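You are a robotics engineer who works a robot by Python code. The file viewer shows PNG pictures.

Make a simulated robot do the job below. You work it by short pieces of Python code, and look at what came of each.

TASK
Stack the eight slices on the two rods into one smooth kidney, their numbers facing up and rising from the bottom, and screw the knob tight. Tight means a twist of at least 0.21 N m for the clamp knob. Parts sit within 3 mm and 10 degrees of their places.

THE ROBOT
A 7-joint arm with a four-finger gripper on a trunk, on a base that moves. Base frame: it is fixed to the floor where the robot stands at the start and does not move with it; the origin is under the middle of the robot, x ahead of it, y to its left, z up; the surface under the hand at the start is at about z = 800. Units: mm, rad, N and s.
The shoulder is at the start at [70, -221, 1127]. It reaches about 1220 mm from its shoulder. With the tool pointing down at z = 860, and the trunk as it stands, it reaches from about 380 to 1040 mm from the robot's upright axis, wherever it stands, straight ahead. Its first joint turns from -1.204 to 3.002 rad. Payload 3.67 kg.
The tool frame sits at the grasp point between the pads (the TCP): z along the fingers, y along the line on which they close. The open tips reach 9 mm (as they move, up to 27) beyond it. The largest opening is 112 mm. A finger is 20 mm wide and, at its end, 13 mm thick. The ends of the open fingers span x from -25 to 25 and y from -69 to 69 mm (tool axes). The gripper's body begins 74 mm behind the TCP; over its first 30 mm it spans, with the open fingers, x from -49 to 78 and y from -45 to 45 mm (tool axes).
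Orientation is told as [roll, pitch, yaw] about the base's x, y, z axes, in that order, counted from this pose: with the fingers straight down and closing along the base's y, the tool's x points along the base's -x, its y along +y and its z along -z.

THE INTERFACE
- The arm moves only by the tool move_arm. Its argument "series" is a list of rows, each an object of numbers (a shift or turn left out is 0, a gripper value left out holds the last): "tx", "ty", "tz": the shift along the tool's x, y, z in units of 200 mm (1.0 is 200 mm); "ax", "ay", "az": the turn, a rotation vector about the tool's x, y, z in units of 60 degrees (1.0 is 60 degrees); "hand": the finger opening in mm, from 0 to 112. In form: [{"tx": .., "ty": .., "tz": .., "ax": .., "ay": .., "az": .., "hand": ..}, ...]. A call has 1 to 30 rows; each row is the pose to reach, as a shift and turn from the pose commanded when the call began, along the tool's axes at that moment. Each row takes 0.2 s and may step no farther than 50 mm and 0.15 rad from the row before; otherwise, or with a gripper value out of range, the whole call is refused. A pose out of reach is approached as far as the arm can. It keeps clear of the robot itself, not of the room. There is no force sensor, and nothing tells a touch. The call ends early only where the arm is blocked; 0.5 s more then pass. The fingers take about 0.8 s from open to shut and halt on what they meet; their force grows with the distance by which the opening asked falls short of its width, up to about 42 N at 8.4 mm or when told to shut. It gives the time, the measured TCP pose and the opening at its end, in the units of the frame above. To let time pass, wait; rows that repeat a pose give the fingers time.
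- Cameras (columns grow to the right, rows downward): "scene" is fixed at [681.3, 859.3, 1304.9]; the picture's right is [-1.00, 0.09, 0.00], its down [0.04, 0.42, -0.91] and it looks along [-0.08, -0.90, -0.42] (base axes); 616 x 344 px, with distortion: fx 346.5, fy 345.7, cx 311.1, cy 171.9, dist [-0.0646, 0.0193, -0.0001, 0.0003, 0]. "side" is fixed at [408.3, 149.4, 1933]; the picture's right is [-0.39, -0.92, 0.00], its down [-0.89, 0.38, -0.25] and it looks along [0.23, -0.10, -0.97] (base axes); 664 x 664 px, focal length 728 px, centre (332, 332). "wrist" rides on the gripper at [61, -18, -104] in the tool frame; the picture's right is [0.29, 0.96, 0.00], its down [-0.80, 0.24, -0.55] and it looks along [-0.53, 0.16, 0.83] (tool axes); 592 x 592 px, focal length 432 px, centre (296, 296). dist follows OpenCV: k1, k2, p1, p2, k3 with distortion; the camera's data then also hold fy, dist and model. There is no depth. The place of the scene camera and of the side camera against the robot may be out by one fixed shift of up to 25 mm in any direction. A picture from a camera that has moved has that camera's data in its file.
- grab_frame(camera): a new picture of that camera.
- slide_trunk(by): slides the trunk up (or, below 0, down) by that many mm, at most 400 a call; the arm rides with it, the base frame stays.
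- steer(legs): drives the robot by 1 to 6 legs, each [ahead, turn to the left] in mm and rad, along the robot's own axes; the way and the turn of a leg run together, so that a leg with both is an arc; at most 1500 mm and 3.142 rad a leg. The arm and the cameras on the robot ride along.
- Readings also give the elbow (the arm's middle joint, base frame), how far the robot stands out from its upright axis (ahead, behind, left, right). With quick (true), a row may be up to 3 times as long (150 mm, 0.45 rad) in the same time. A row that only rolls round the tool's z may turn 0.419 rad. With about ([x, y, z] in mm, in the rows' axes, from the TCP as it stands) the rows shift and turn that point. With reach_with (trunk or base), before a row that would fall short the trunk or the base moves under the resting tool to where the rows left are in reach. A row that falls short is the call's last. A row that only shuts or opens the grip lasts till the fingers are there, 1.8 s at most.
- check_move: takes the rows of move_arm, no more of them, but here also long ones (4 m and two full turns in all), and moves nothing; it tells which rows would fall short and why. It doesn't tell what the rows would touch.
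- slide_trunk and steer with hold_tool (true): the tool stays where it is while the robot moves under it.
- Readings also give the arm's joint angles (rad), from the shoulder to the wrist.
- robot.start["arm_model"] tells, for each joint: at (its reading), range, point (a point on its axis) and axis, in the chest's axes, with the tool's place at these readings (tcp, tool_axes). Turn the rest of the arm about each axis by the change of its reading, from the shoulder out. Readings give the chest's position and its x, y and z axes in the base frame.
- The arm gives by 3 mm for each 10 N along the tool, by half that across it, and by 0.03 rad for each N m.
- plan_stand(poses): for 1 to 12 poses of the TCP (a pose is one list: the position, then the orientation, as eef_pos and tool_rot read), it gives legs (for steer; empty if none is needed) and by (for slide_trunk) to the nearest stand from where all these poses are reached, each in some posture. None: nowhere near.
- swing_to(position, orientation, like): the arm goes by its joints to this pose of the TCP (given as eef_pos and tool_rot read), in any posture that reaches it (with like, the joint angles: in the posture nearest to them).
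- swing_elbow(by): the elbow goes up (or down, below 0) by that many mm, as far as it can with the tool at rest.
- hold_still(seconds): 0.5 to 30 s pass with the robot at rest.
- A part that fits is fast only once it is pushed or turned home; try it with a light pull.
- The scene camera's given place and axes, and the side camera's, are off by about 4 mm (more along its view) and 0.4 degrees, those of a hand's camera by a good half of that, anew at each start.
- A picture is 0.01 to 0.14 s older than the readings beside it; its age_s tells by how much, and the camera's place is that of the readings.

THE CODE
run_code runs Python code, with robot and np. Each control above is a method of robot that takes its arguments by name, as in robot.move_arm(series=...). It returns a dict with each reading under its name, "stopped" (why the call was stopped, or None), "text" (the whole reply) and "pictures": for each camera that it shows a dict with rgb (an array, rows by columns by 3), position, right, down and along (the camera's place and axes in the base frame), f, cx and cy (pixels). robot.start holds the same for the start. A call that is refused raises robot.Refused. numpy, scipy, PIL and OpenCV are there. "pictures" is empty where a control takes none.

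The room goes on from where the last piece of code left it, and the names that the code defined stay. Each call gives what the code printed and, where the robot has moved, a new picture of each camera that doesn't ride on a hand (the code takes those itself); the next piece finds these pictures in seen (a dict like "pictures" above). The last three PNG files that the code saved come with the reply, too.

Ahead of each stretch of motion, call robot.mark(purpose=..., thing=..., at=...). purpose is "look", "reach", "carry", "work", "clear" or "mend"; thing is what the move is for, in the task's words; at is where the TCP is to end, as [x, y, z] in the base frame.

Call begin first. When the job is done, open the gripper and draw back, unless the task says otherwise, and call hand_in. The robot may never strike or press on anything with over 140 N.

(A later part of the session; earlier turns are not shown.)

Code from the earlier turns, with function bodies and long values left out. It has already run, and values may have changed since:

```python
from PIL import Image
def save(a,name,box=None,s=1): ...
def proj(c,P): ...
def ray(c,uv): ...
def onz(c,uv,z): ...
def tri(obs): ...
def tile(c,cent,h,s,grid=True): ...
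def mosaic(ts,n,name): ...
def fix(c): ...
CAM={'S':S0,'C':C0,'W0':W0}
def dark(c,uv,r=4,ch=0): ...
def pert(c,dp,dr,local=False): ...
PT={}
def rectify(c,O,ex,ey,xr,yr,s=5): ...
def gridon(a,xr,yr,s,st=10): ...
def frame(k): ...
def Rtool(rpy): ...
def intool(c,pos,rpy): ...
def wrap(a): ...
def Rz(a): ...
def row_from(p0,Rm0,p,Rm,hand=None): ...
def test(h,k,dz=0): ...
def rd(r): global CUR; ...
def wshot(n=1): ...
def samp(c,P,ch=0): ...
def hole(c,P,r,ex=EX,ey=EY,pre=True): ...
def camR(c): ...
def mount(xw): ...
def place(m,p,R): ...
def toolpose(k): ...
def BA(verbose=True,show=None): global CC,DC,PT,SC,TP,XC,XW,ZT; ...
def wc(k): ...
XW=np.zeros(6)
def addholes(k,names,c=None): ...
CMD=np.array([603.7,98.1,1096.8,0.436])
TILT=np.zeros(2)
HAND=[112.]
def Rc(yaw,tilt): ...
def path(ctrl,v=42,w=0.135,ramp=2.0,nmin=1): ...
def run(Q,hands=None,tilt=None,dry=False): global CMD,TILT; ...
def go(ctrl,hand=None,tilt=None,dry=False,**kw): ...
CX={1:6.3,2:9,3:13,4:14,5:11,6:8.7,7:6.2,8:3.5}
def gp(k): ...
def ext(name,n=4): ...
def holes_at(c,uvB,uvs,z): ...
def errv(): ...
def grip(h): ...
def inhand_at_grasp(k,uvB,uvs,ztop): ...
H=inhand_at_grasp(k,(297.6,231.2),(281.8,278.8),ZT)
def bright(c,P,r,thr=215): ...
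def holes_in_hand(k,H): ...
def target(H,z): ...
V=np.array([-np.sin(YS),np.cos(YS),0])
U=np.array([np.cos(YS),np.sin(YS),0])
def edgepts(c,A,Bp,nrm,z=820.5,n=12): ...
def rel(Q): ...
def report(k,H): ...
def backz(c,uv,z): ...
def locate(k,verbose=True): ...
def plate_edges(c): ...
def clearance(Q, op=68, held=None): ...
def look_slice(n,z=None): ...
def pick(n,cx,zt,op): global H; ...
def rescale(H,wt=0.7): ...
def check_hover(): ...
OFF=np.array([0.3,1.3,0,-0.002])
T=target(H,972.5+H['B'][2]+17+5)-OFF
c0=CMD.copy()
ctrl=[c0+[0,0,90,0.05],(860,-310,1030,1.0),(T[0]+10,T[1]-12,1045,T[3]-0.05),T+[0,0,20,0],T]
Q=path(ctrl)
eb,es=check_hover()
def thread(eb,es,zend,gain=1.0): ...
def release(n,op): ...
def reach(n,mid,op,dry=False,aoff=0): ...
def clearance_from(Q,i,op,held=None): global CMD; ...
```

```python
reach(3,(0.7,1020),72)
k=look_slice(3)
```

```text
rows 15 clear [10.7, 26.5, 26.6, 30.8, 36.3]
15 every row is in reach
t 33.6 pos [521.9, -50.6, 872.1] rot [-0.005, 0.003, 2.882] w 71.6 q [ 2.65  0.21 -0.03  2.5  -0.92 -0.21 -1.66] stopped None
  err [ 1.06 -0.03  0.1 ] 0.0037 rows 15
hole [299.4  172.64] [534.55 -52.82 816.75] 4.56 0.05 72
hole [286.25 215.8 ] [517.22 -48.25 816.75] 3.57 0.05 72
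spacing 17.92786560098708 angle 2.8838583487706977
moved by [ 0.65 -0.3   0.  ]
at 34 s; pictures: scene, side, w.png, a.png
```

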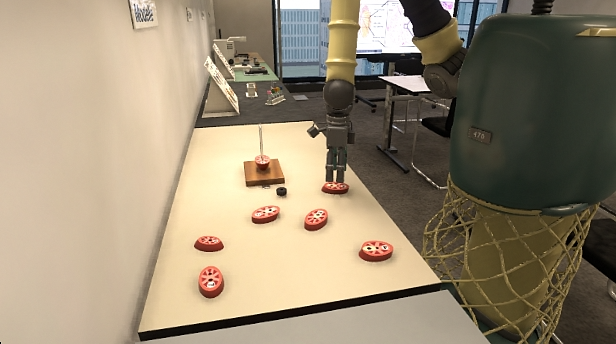

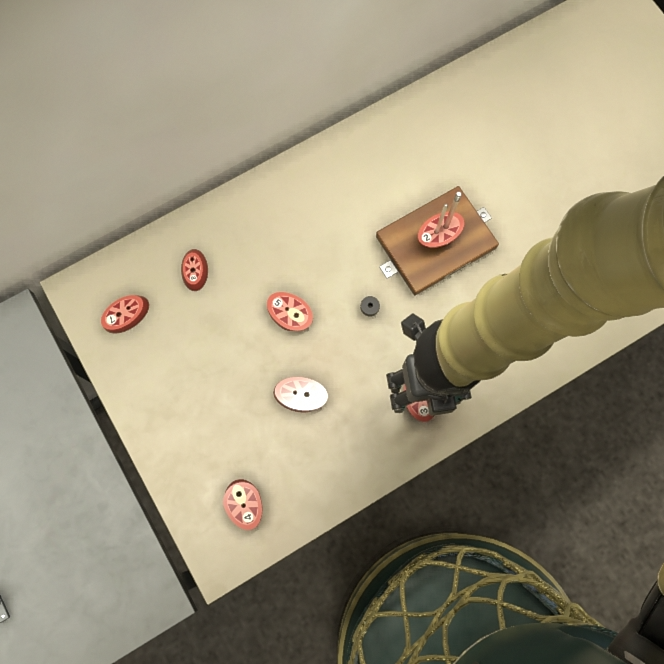

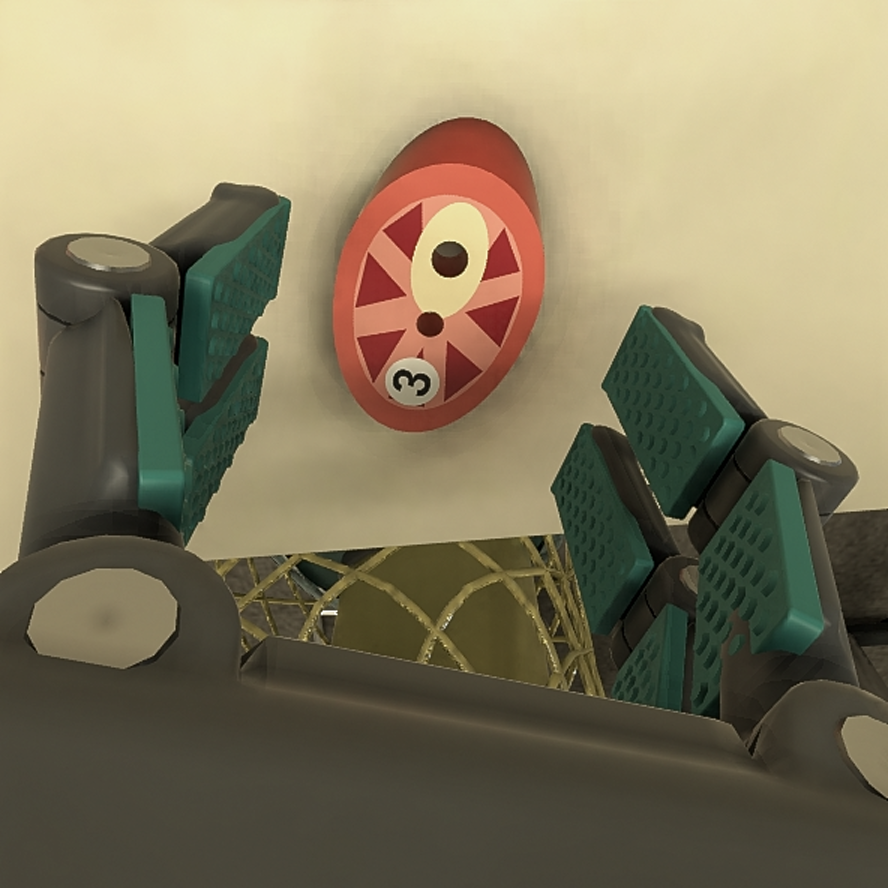

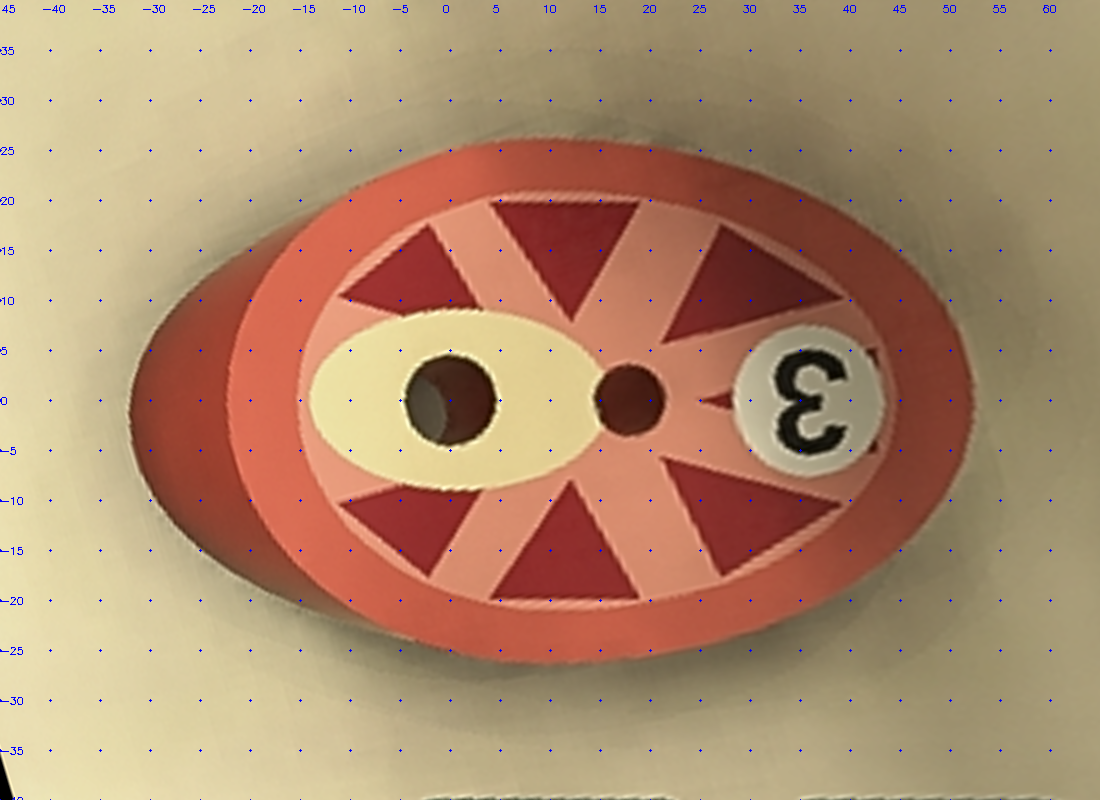

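```python
pick(3,11.2,835.0,45.5)
def carry(n,midf=0.35,dry=False,zend=904.):
    global eb,es
    T=target(H,972.5+H['B'][2]+17+5)-OFF;c0=CMD.copy();T[3]=c0[3]+wrap(T[3]-c0[3])
    m=c0+(T-c0)*midf;m[2]=1025;m2=c0+(T-c0)*0.95;m2[2]=T[2]+34
    ctrl=[c0+[0,0,90,0]+(T-c0)*[0,0,0,0.05],m,m2,T+[0,0,22,0],T]
    Q=path(ctrl);print(len(Q),clearance(Q,55,H['B'][2]+17),clearance(Q[:-2],55,H['B'][2]+17));go(ctrl,dry=True)
    if dry: return
    robot.mark(purpose='carry',thing=f'slice {n}',at=[float(T[0]),float(T[1]),zend])
    go(ctrl);eb,es=check_hover()
OFF=np.array([0.6,1.6,0,0.0]);rescale(H);carry(3,dry=True)
```

```text
t 35.5 pos [523.9, -49.4, 834.8] rot [-0.005, 0.001, 2.882] w 51.9 q [ 2.54  0.13 -0.07  2.48 -0.95 -0.08 -1.63] stopped None
  err [ 1.23  0.53 -0.1 ] 0.0018 rows 4
hole [301.15 219.21] [534.11 -51.99 816.75] 4.59 0.04 72
hole [285.23 268.39] [516.74 -47.45 816.75] 3.59 0.04 72
spacing 17.947298122867984 angle 2.88617528621475
{'B': array([10.53, -0.08, 18.04]), 's': array([-7.42,  0.02, 18.05]), 'n': array([-0., -0., -1.]), 'k': 'W18'}
13 1.1 27.7
13 every row is in reach
at 35 s; pictures: scene, side, w.png
```

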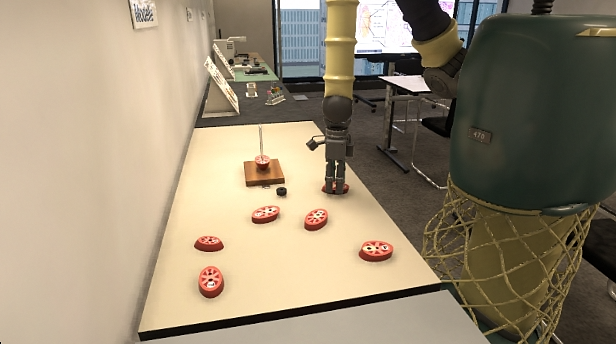

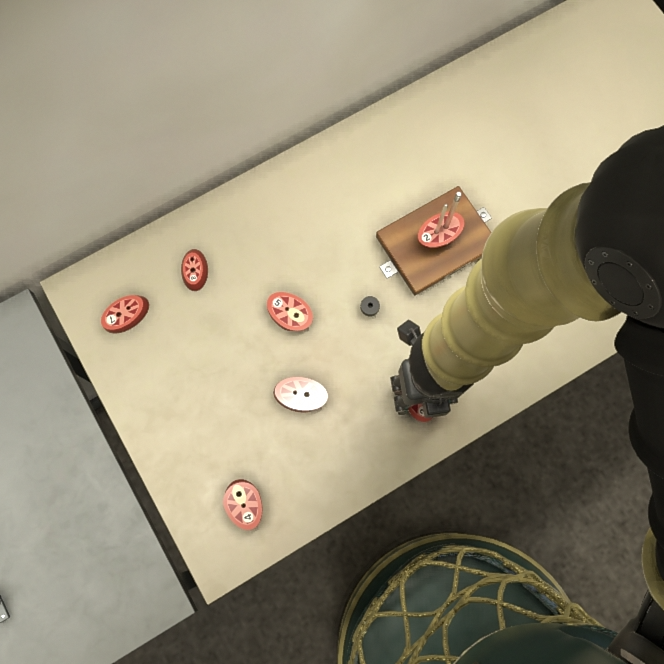

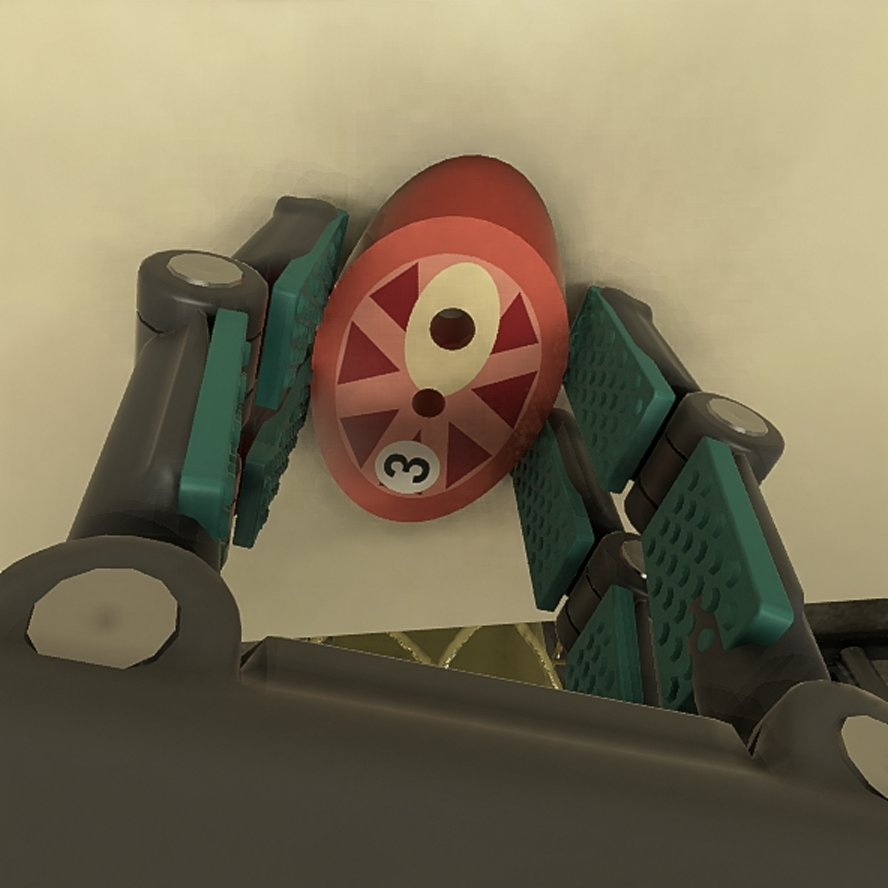

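```python
carry(3)
```

```text
13 1.1 27.7
13 every row is in reach
t 38.4 pos [743.5, -179.9, 1013.5] rot [-0.004, -0.002, 1.703] w 51.9 q [ 2.83  0.41 -0.27  2.02 -0.43 -0.74 -1.34] stopped None
  err [1.47 2.12 0.71] 0.0044 rows 13
  in hand B [301.31 218.94] [10.53 -0.02 18.29] 4.58 0.13 65
  in hand s [285.35 268.14] [-7.45  0.07 18.3 ] 3.57 0.03 72
  slip [ 0.1   0.02 -0.  ] [ 0.1   0.01 -0.  ]
W19 shift [ 0.12 -1.19  0.28 -0.02 -0.05  0.39] {'u0': (5, 0.08), 'u1': (1, -3.9), 'v0': (37, -0.02), 'v1': (45, 0.02)} sd 0.43
  big [ 1.16 -0.57  6.02] small [ 1.08 -0.58 24.04] true-cmd [1.59 0.93 0.99] tilt [  -0.45   -2.28 1000.  ]
at 38 s; pictures: scene, side, w.png
```

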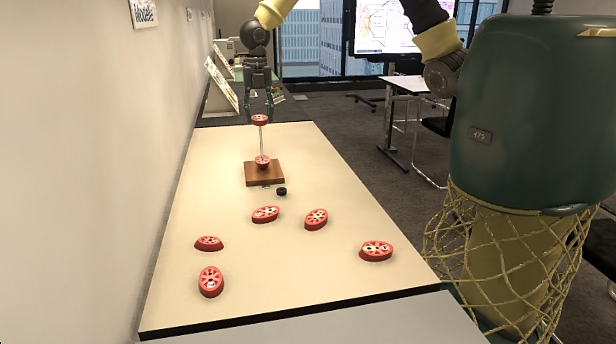

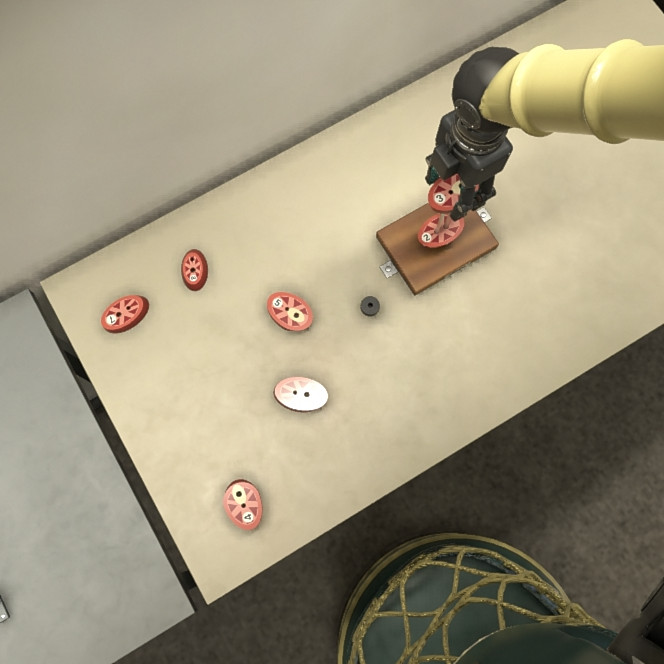

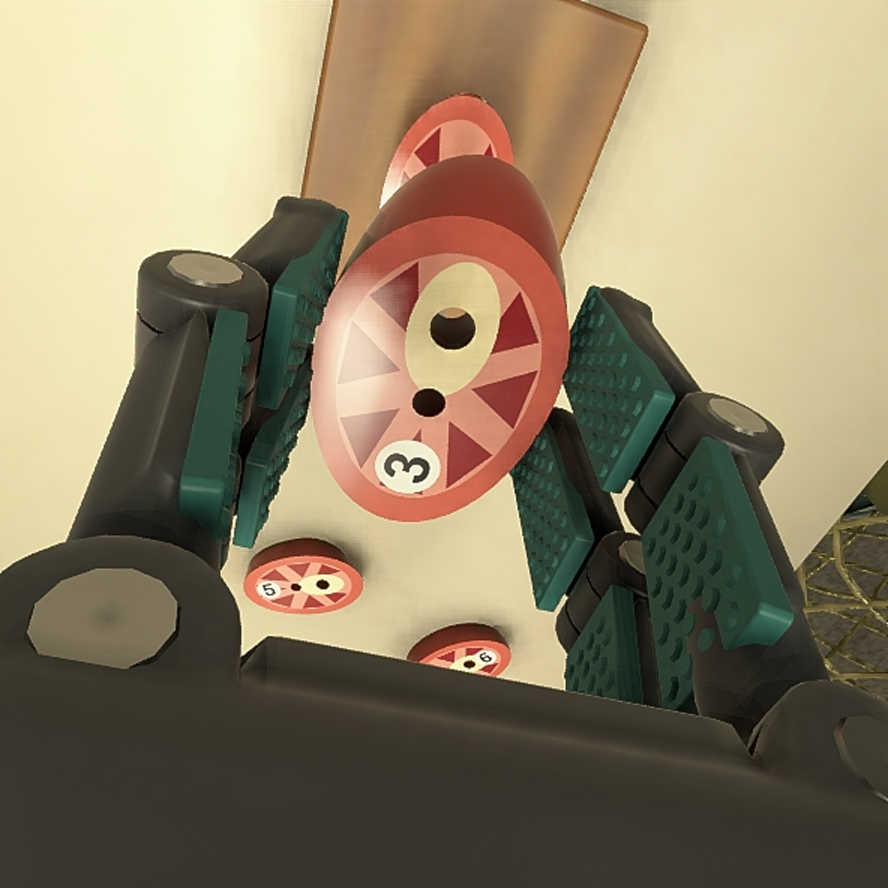

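```python
BI=np.array([0.15,-0.5,0])
ok=thread(eb-BI,es-BI,902.5,gain=0.9)
```

```text
t 39.7 pos [743.5, -181.6, 1000.9] rot [-0.002, -0.004, 1.696] w 51.9 q [ 2.81  0.41 -0.27  2.03 -0.43 -0.71 -1.33] stopped None
  err [2.38 0.36 0.13] 0.0005 rows 4
  in hand B [301.31 218.98] [10.51 -0.02 18.29] 4.57 0.04 72
  in hand s [285.34 268.14] [-7.46  0.06 18.3 ] 3.57 0.04 72
W20 shift [-1.24  0.33  0.31 -0.06  0.04 -0.27] {'u0': (7, -0.01), 'v0': (35, 0.01), 'v1': (45, -0.0)} sd 0.14
  big [-0.35 -0.72 -6.56]
t 41.6 pos [742.9, -180.0, 902.2] rot [-0.002, -0.004, 1.696] w 51.9 q [ 2.64  0.43 -0.27  2.05 -0.46 -0.53 -1.3 ] stopped None
  err [ 1.54  1.54 -0.3 ] 0.0005 rows 8
W21 shift [-0.11 -1.89  0.63 -0.08 -0.07  0.19] {'u1': (23, 0.0), 'v0': (28, 0.0), 'v1': (34, 0.0)} sd 0.08
  top of slice at [ 744.15 -192.16  884.5 ]
at 42 s; pictures: scene, side, a.png, w.png
```

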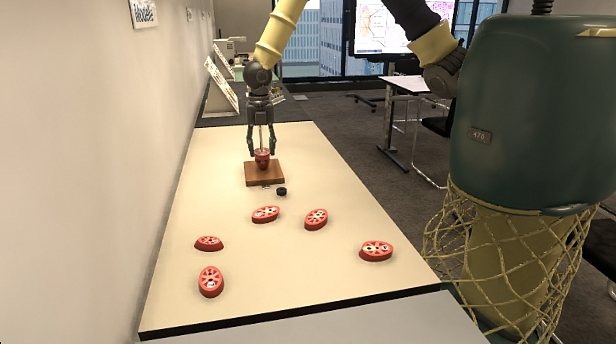

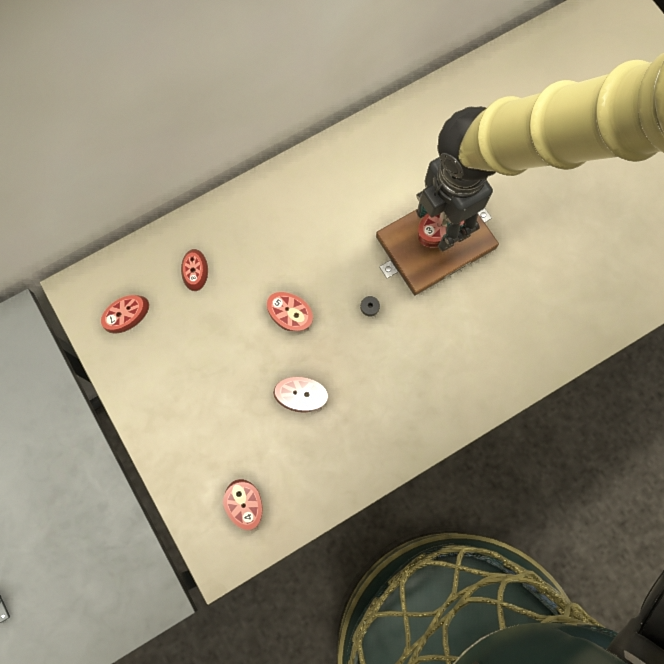

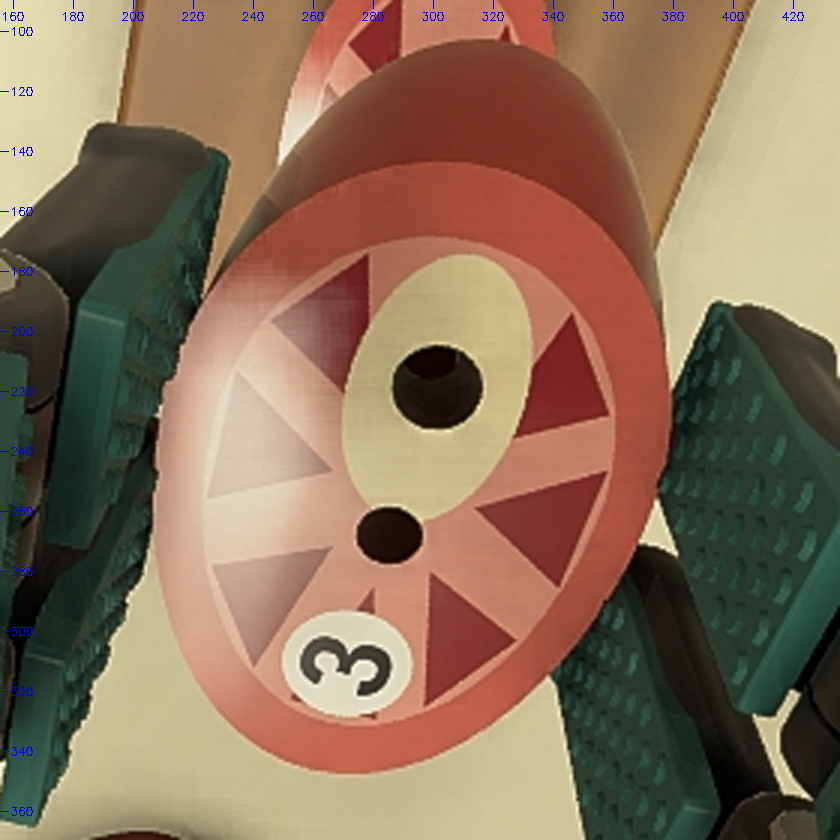

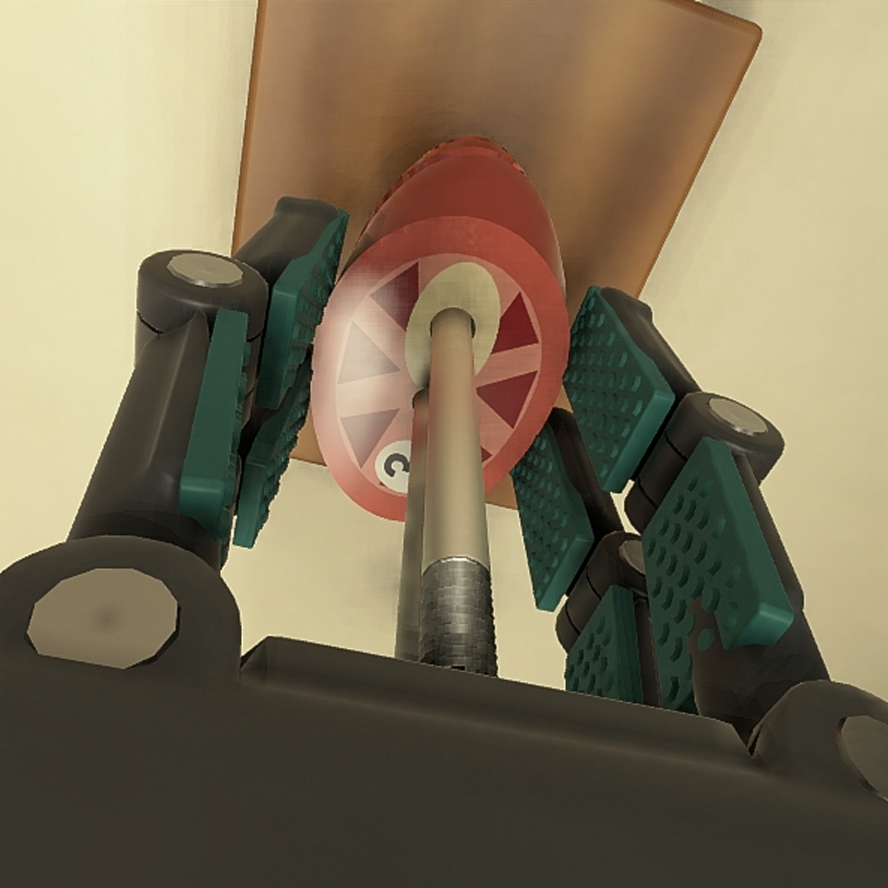

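```python
release(3,74)
CX[4]=12.5
reach(4,(0.7,1010),74)
k=look_slice(4)
```

```text
t 42.2 pos [742.9, -179.6, 902.1] rot [-0.002, -0.004, 1.696] w 74.5 q [ 2.64  0.43 -0.27  2.04 -0.46 -0.53 -1.3 ] stopped None
  err [ 1.54  1.94 -0.4 ] 0.0005 rows 1
W22 shift [-0.27 -1.75  0.94 -0.02 -0.13  0.83] {'u1': (55, 0.01), 'v0': (21, -0.0), 'v1': (43, 0.0)} sd 0.2
rows 19 clear [10.0, 28.2, 28.2, 31.6, 50.0]
19 every row is in reach
t 46.5 pos [483.5, 259.7, 870.6] rot [0.0, 0.0, -3.14] w 74.5 q [ 2.47 -0.08  0.53  2.15 -0.65 -0.44 -1.64] stopped None
  err [ 1.18  2.24 -1.4 ] -0.0017 rows 19
hole [301.32 174.39] [496.27 259.87 816.75] 4.57 0.05 72
hole [288.15 217.91] [478.28 259.72 816.75] 3.59 0.04 72
spacing 17.983333487869164 angle -3.1332904030929853
moved by [ 0.95  0.94 -0.01]
at 46 s; pictures: scene, side, b.png, w.png, a.png
```

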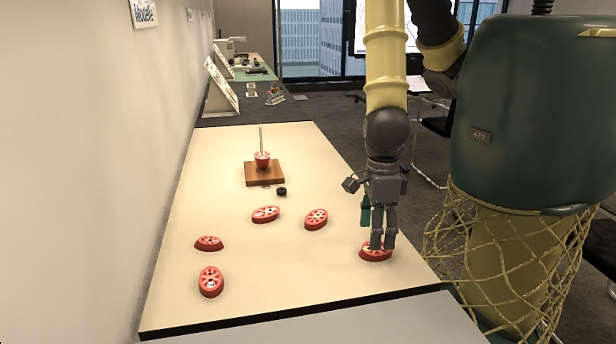

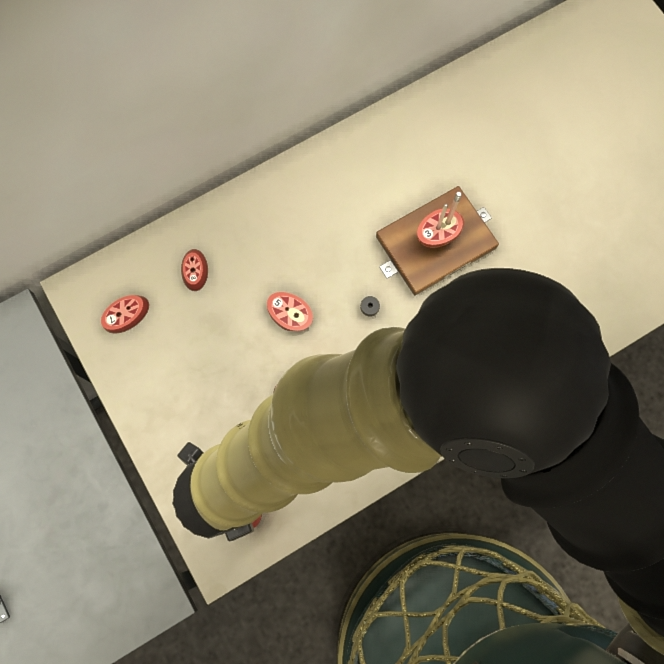

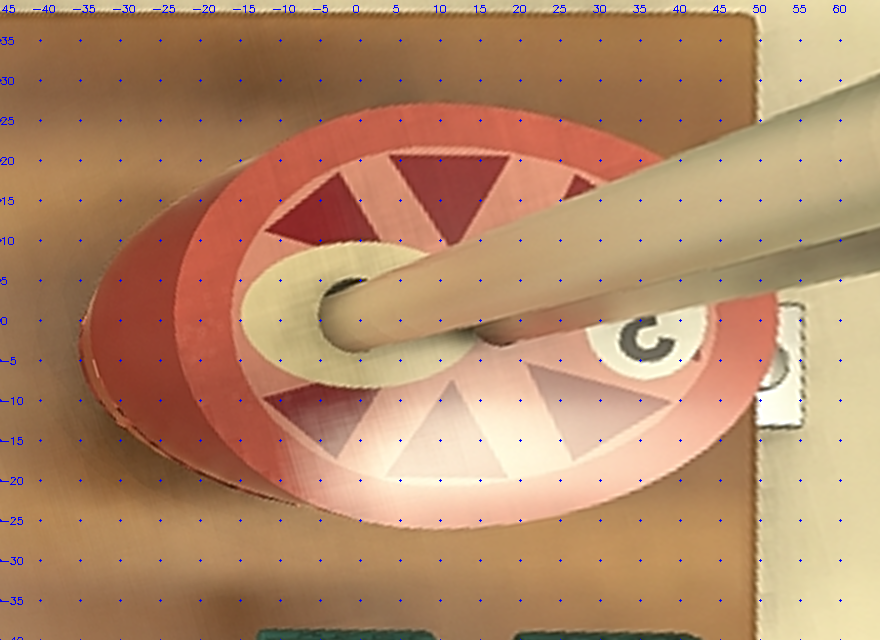

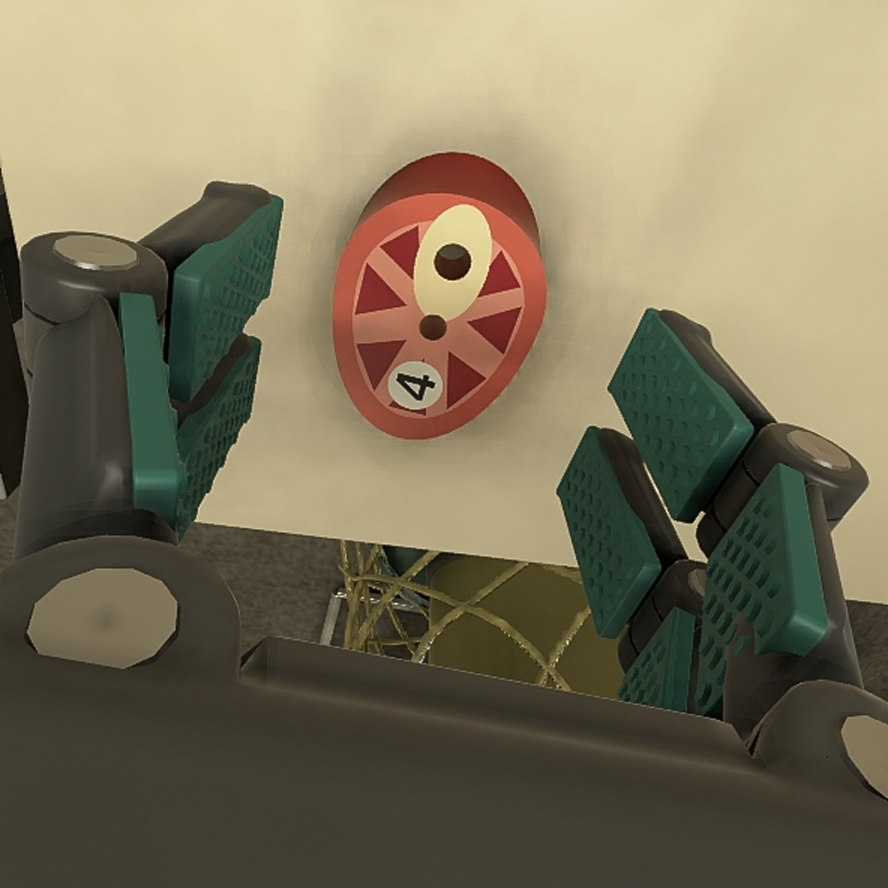

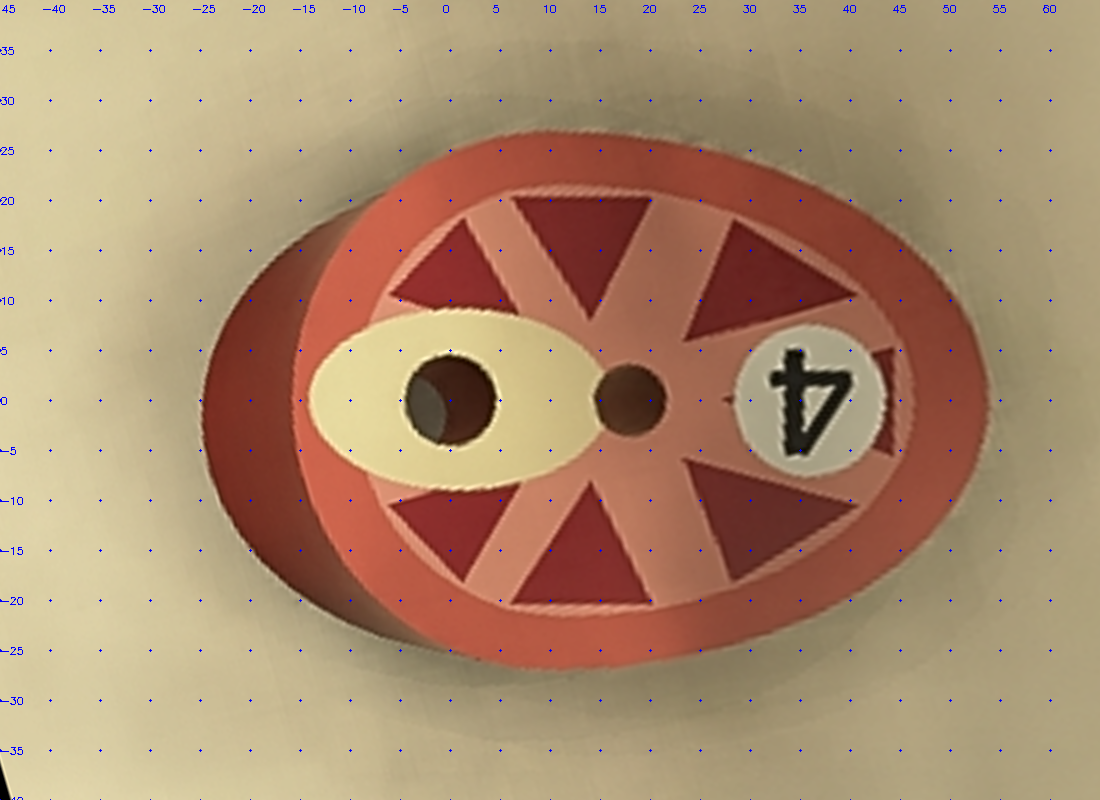

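```python
pick(4,12.2,833.5,47)
OFF=np.array([1.0,1.5,0,0.001])
if abs(CUR['width']-53.2)<1.5 and abs(H['B'][1])<1 and abs(np.linalg.norm(H['B']-H['s'])-18)<0.2:
    rescale(H);carry(4,zend=906.)
```

```text
t 55.1 pos [484.1, 259.0, 848.6] rot [-0.003, 0.002, -1.933] w 74.5 q [ 2.52 -0.25  0.42  2.15 -0.16 -0.33  3.  ] stopped None
  err [ 1.22  1.47 13.7 ] 1.1986 rows 50
time_s: 55.1
eef_pos: [484.1, 259.0, 848.6]
tool_rot: [-0.003, 0.002, -1.933]
width: 74.5
joint angles: [2.517, -0.25, 0.417, 2.147, -0.161, -0.333, 2.998]
elbow: [386.8, 93.9, 1514.5]
out of reach, approached as far as the arm can: row 10 (row 10: the arm would meet the robot's body; short by 1.0 mm and 0.14 rad)
joints allow a turn about the tool's z of: [0.0, -6.283]
trunk travel left (down, up): [-575.0, 265.0]
robot x, y, heading: [-0.3, 0.2, 0.438]
stands out: [616.0, 280.0, 300.0, 303.0]
chest position: [0.2, 1.0, 1126.9]
chest axes: [[0.9066, 0.4221, -0.0001], [-0.4221, 0.9066, 0.0001], [0.0001, 0.0, 1.0]]
hole [326.13 225.22] [495.86 260.07 816.75] 4.54 0.05 72
hole [274.2 229. ] [478.06 259.94 816.75] 3.57 0.03 72
spacing 17.79242562256858 angle -3.1342116611156916
{'B': array([ 5.15, 10.66, 31.83]), 's': array([-1.29, -5.93, 31.85]), 'n': array([ 0., -0., -1.]), 'k': 'W24'}
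at 55 s; pictures: scene, side, w.png
```

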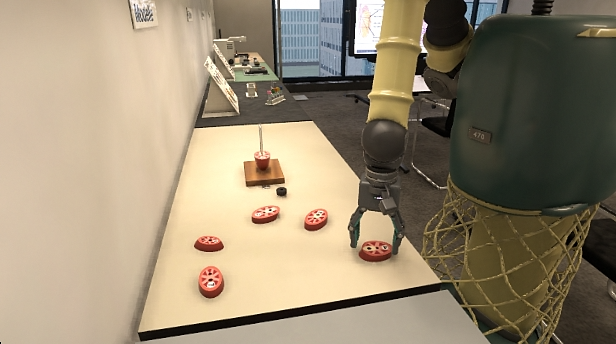

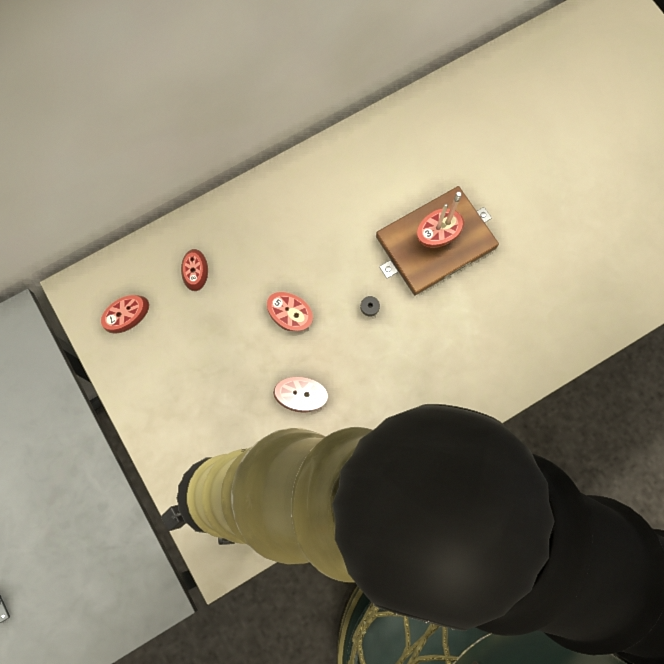

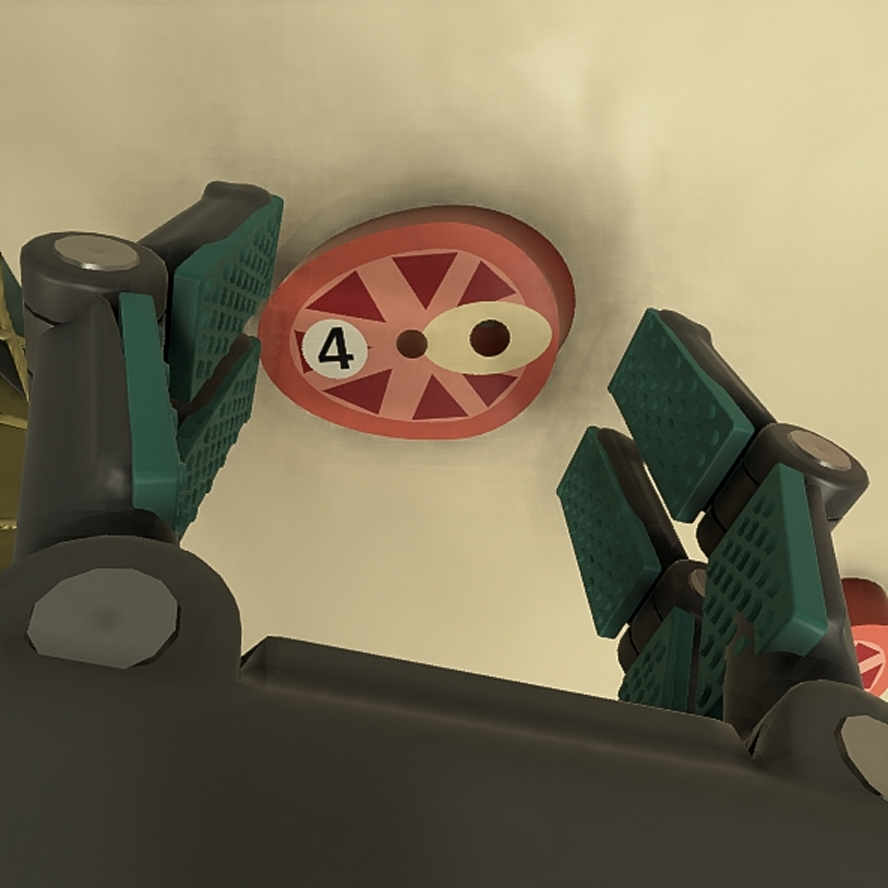

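```python
def run(Q,hands=None,tilt=None,dry=False):
    global CMD,TILT
    Q=np.atleast_2d(Q);N=len(Q);assert N<=30,N
    t1=TILT if tilt is None else np.array(tilt);t0=TILT.copy()
    if hands is None: hands=[None]*N
    Rm=Rc(CMD[3],TILT)
    rows=[row_from(CMD[:3],Rm,Q[i,:3],Rc(Q[i,3],t0+(t1-t0)*(i+1)/N),hands[i]) for i in range(N)]
    if dry:
        t=robot.check_move(series=rows)['text'];print(N,t);assert 'every row' in t;return
    r=robot.move_arm(series=rows);CMD=Q[-1].copy();TILT=t1
    for h in hands:
        if h is not None: HAND[0]=h
    rd(r);print('  err',np.array(r['eef_pos'])-CMD[:3],round(wrap(r['tool_rot'][2]-CMD[3]),4),'rows',N)
    if r['stopped'] or 'short' in r['text']: print(r['text']);raise RuntimeError('stopped or short')
    return r
def pick(n,cx,zt,op):
    global H
    CX[f'{n}n']=cx;G,a=gp(f'{n}n');e=errv();a=CMD[3]+wrap(a-CMD[3]);assert abs(a-CMD[3])<0.3
    T=np.array([G[0],G[1],zt,a])-e;assert np.linalg.norm((T-CMD)[:2])<12
    Q=path([T+[0,0,min(15,(CMD[2]-T[2])/2),0],T],v=25)
    run(np.vstack([Q,T]),[None]*len(Q)+[op])
    k=wshot(3);save(CAM[k]['rgb'],'w.png',s=1.5);w=wc(k)
    H=inhand_at_grasp(k,proj(w,PT[f'B{n}n'])[0],proj(w,PT[f's{n}n'])[0],ZT);print(H)
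HAND[0]=74
robot.mark(purpose='mend',thing='slice 4',at=[484.,259.,848.6])
tot=5.082;fr=np.cumsum([.5]+[1]*12+[.5]);fr/=fr[-1]
rows=[{'az':float(-tot*f/np.radians(60))} for f in fr]
t=robot.check_move(series=rows)['text'];print(t)
if 'every row' in t:
    r=rd(robot.move_arm(series=rows));print(r['text'])
    k=look_slice(4)
```

```text
every row is in reach
t 58.3 pos [483.3, 258.2, 847.8] rot [0.001, 0.0, -3.13] w 74.5 q [ 2.08  0.32  0.91  2.15 -1.37 -0.93 -1.12] stopped None
time_s: 58.3
eef_pos: [483.3, 258.2, 847.8]
tool_rot: [0.001, 0.0, -3.13]
width: 74.5
joint angles: [2.077, 0.325, 0.913, 2.147, -1.37, -0.932, -1.124]
elbow: [620.3, -106.7, 1351.9]
joints allow a turn about the tool's z of: [5.061, -1.92]
trunk travel left (down, up): [-575.0, 265.0]
robot x, y, heading: [-0.3, 0.2, 0.438]
stands out: [634.0, 280.0, 300.0, 448.0]
chest position: [0.3, 0.8, 1127.3]
chest axes: [[0.9066, 0.4221, -0.0002], [-0.4221, 0.9066, 0.0003], [0.0003, -0.0002, 1.0]]
hole [299.1  196.88] [495.73 259.51 816.75] 4.53 0.04 72
hole [284.17 243.72] [477.99 259.34 816.75] 3.53 0.04 72
spacing 17.73426475411979 angle -3.1322471202158733
moved by [ 0.41  0.57 -0.01]
at 58 s; pictures: scene, side, w.png, a.png
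```

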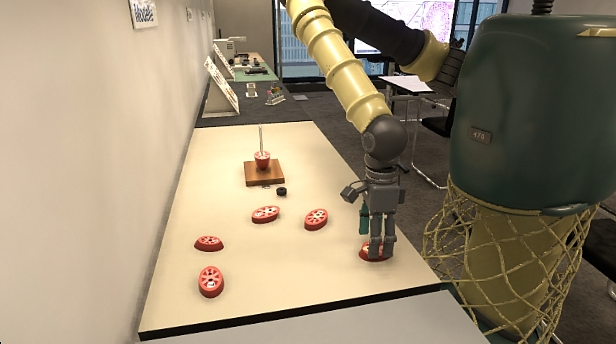

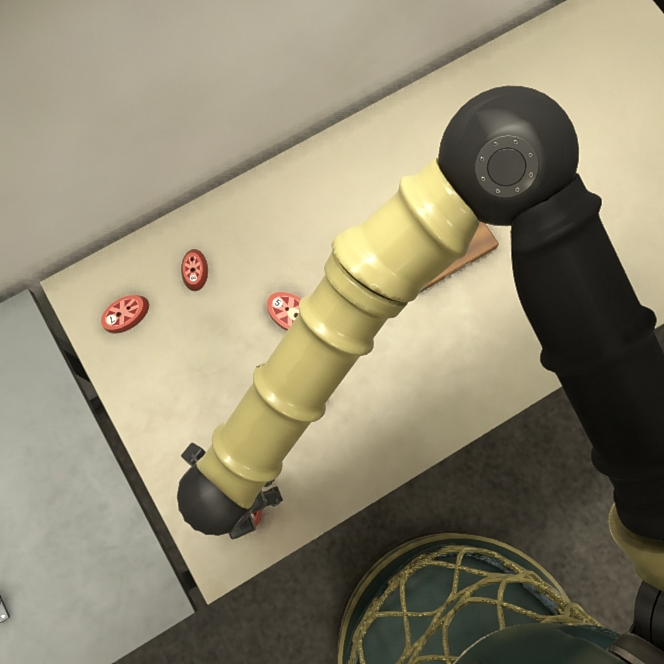

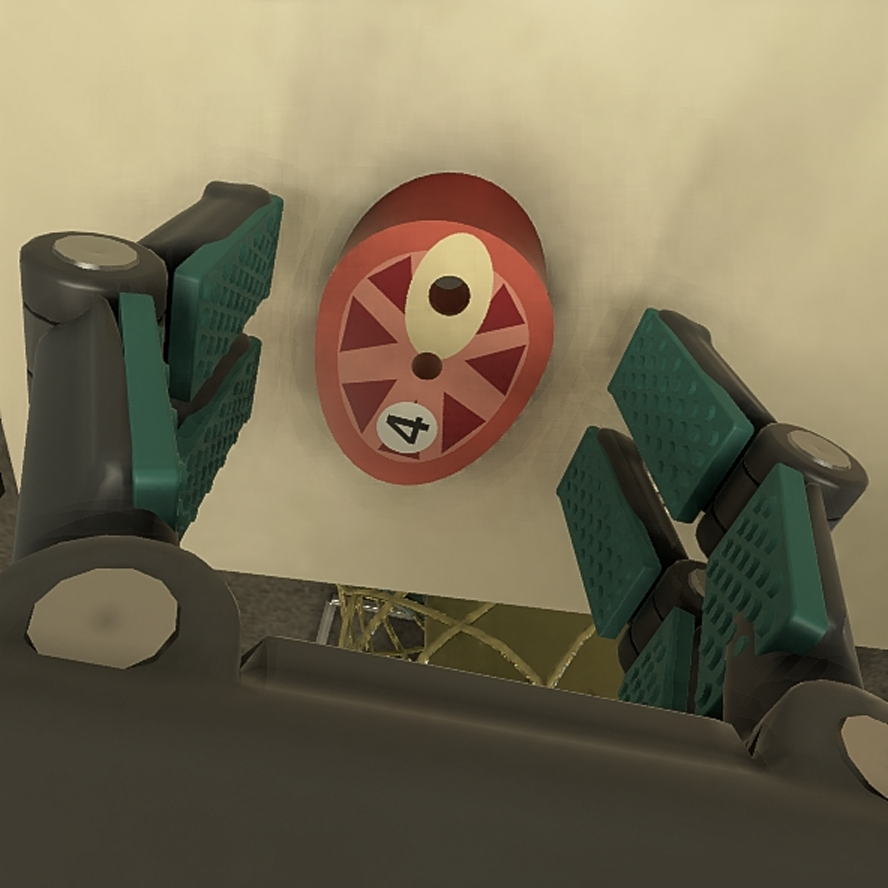

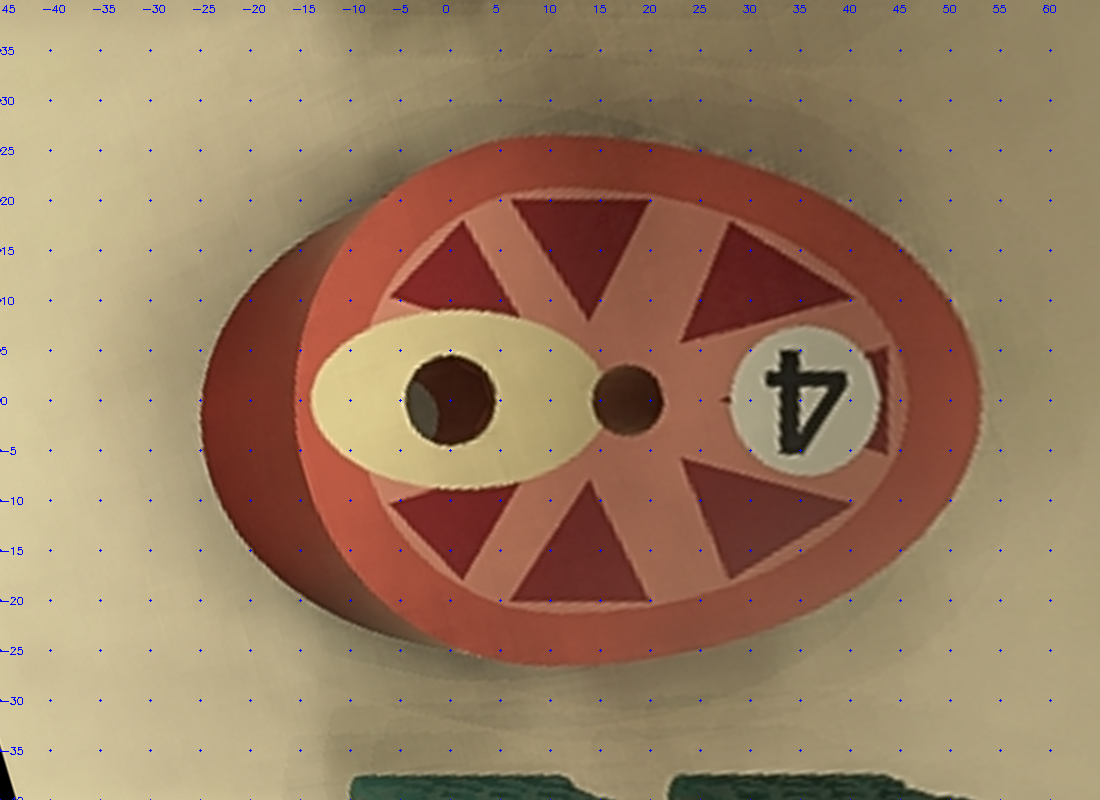

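```python
CMD=np.array([482.7,257.2,849.2,3.152])
robot.mark(purpose='reach',thing='slice 4',at=[483.5,259.4,833.])
pick(4,12.2,832.0,47)
print(CUR['elbow'])
rescale(H);print(H);carry(4,dry=True)
```

```text
t 59.6 pos [483.1, 258.5, 833.9] rot [0.001, -0.001, -3.13] w 53.1 q [ 2.06  0.31  0.9   2.14 -1.39 -0.91 -1.11] stopped None
  err [0.17 0.1  0.5 ] 0.0034 rows 3
hole [303.   215.92] [495.16 258.62 816.75] 4.6 0.04 72
hole [286.27 265.73] [477.2  258.49 816.75] 3.59 0.05 72
spacing 17.95546199346946 angle -3.1345520643549087
{'B': array([12.09,  0.02, 17.13]), 's': array([-5.87, -0.06, 17.16]), 'n': array([-0.,  0., -1.]), 'k': 'W26'}
[625.2, -98.0, 1346.2]
{'B': array([12.  ,  0.05, 17.34]), 's': array([-5.99, -0.03, 17.37]), 'n': array([-0.,  0., -1.]), 'k': 'W26'}
17 1.1 26.5
17 every row is in reach
at 60 s; pictures: scene, side, w.png
```

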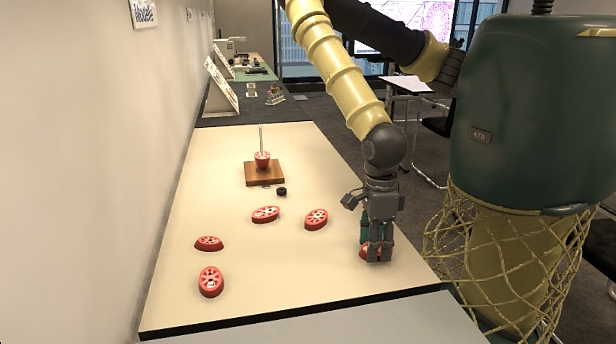

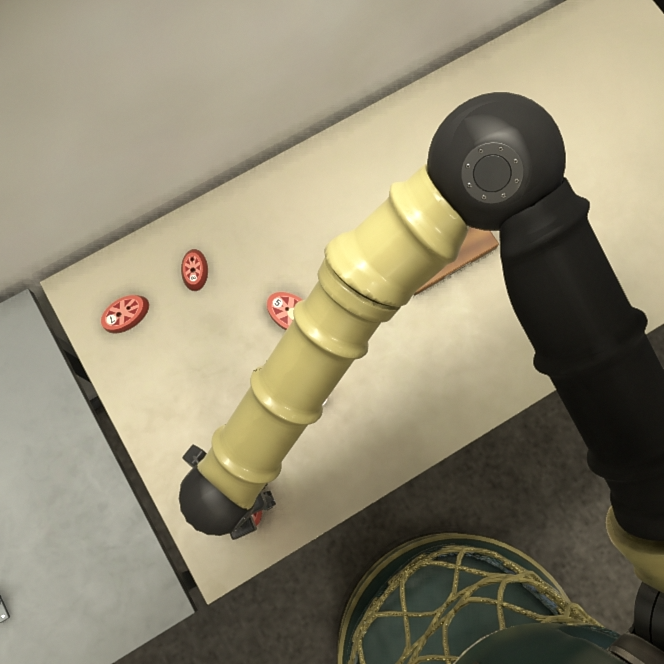

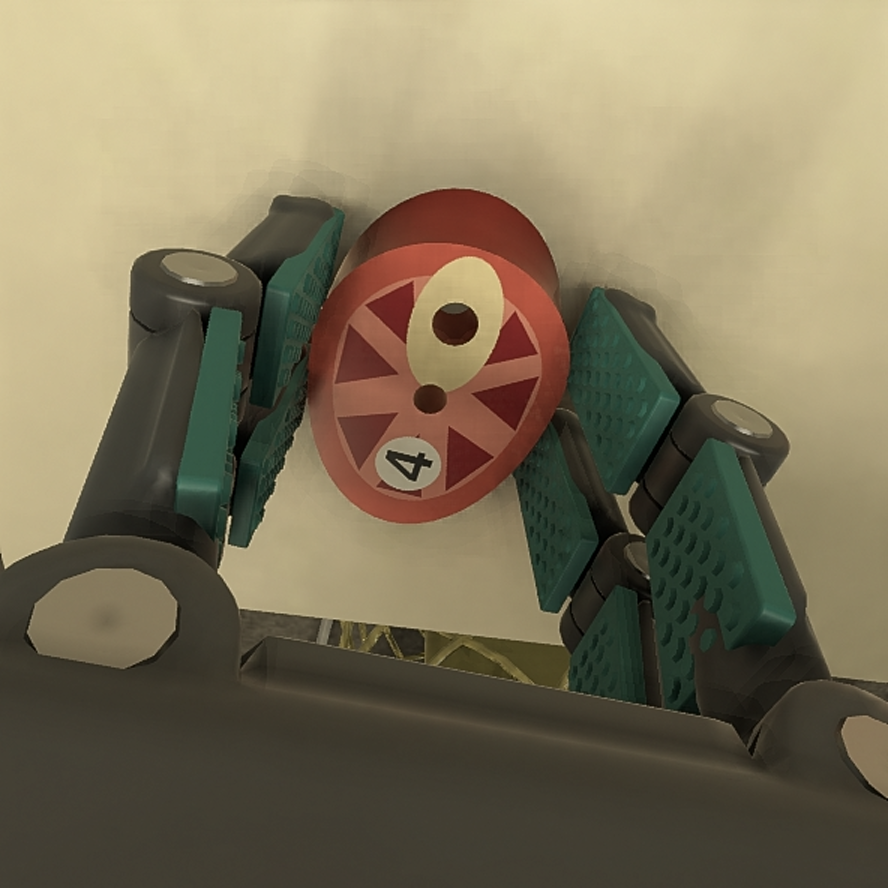

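```python
OFF=np.array([0.5,0.8,-2.0,0.001]);carry(4,zend=906.);print(CUR['elbow'])
```

```text
17 3.1 28.4
17 every row is in reach
t 63.9 pos [743.7, -178.8, 1014.5] rot [0.0, -0.004, 1.705] w 53.1 q [ 2.69  1.24  0.48  2.02 -1.3  -1.45 -0.69] stopped None
  err [1.86 0.84 0.66] -0.0021 rows 17
  in hand B [303.08 215.85] [12.03  0.06 17.34] 4.58 0.18 63
  in hand s [286.33 265.61] [-5.94 -0.02 17.37] 3.57 0.03 72
  slip [ 0.03  0.02 -0.  ] [ 0.05  0.01 -0.  ]
W27 shift [-0.48  0.6  -0.3   0.18 -0.05  2.13] {'u0': (2, 0.68), 'u1': (2, -0.83), 'v0': (37, -0.05), 'v1': (47, -0.0)} sd 0.4
  big [0.85 0.74 7.39] small [ 0.86  0.74 25.39] true-cmd [1.38 1.44 0.37] tilt [   0.43   -1.27 1000.  ]
[461.3, -566.1, 1278.8]
at 64 s; pictures: scene, side, w.png
```

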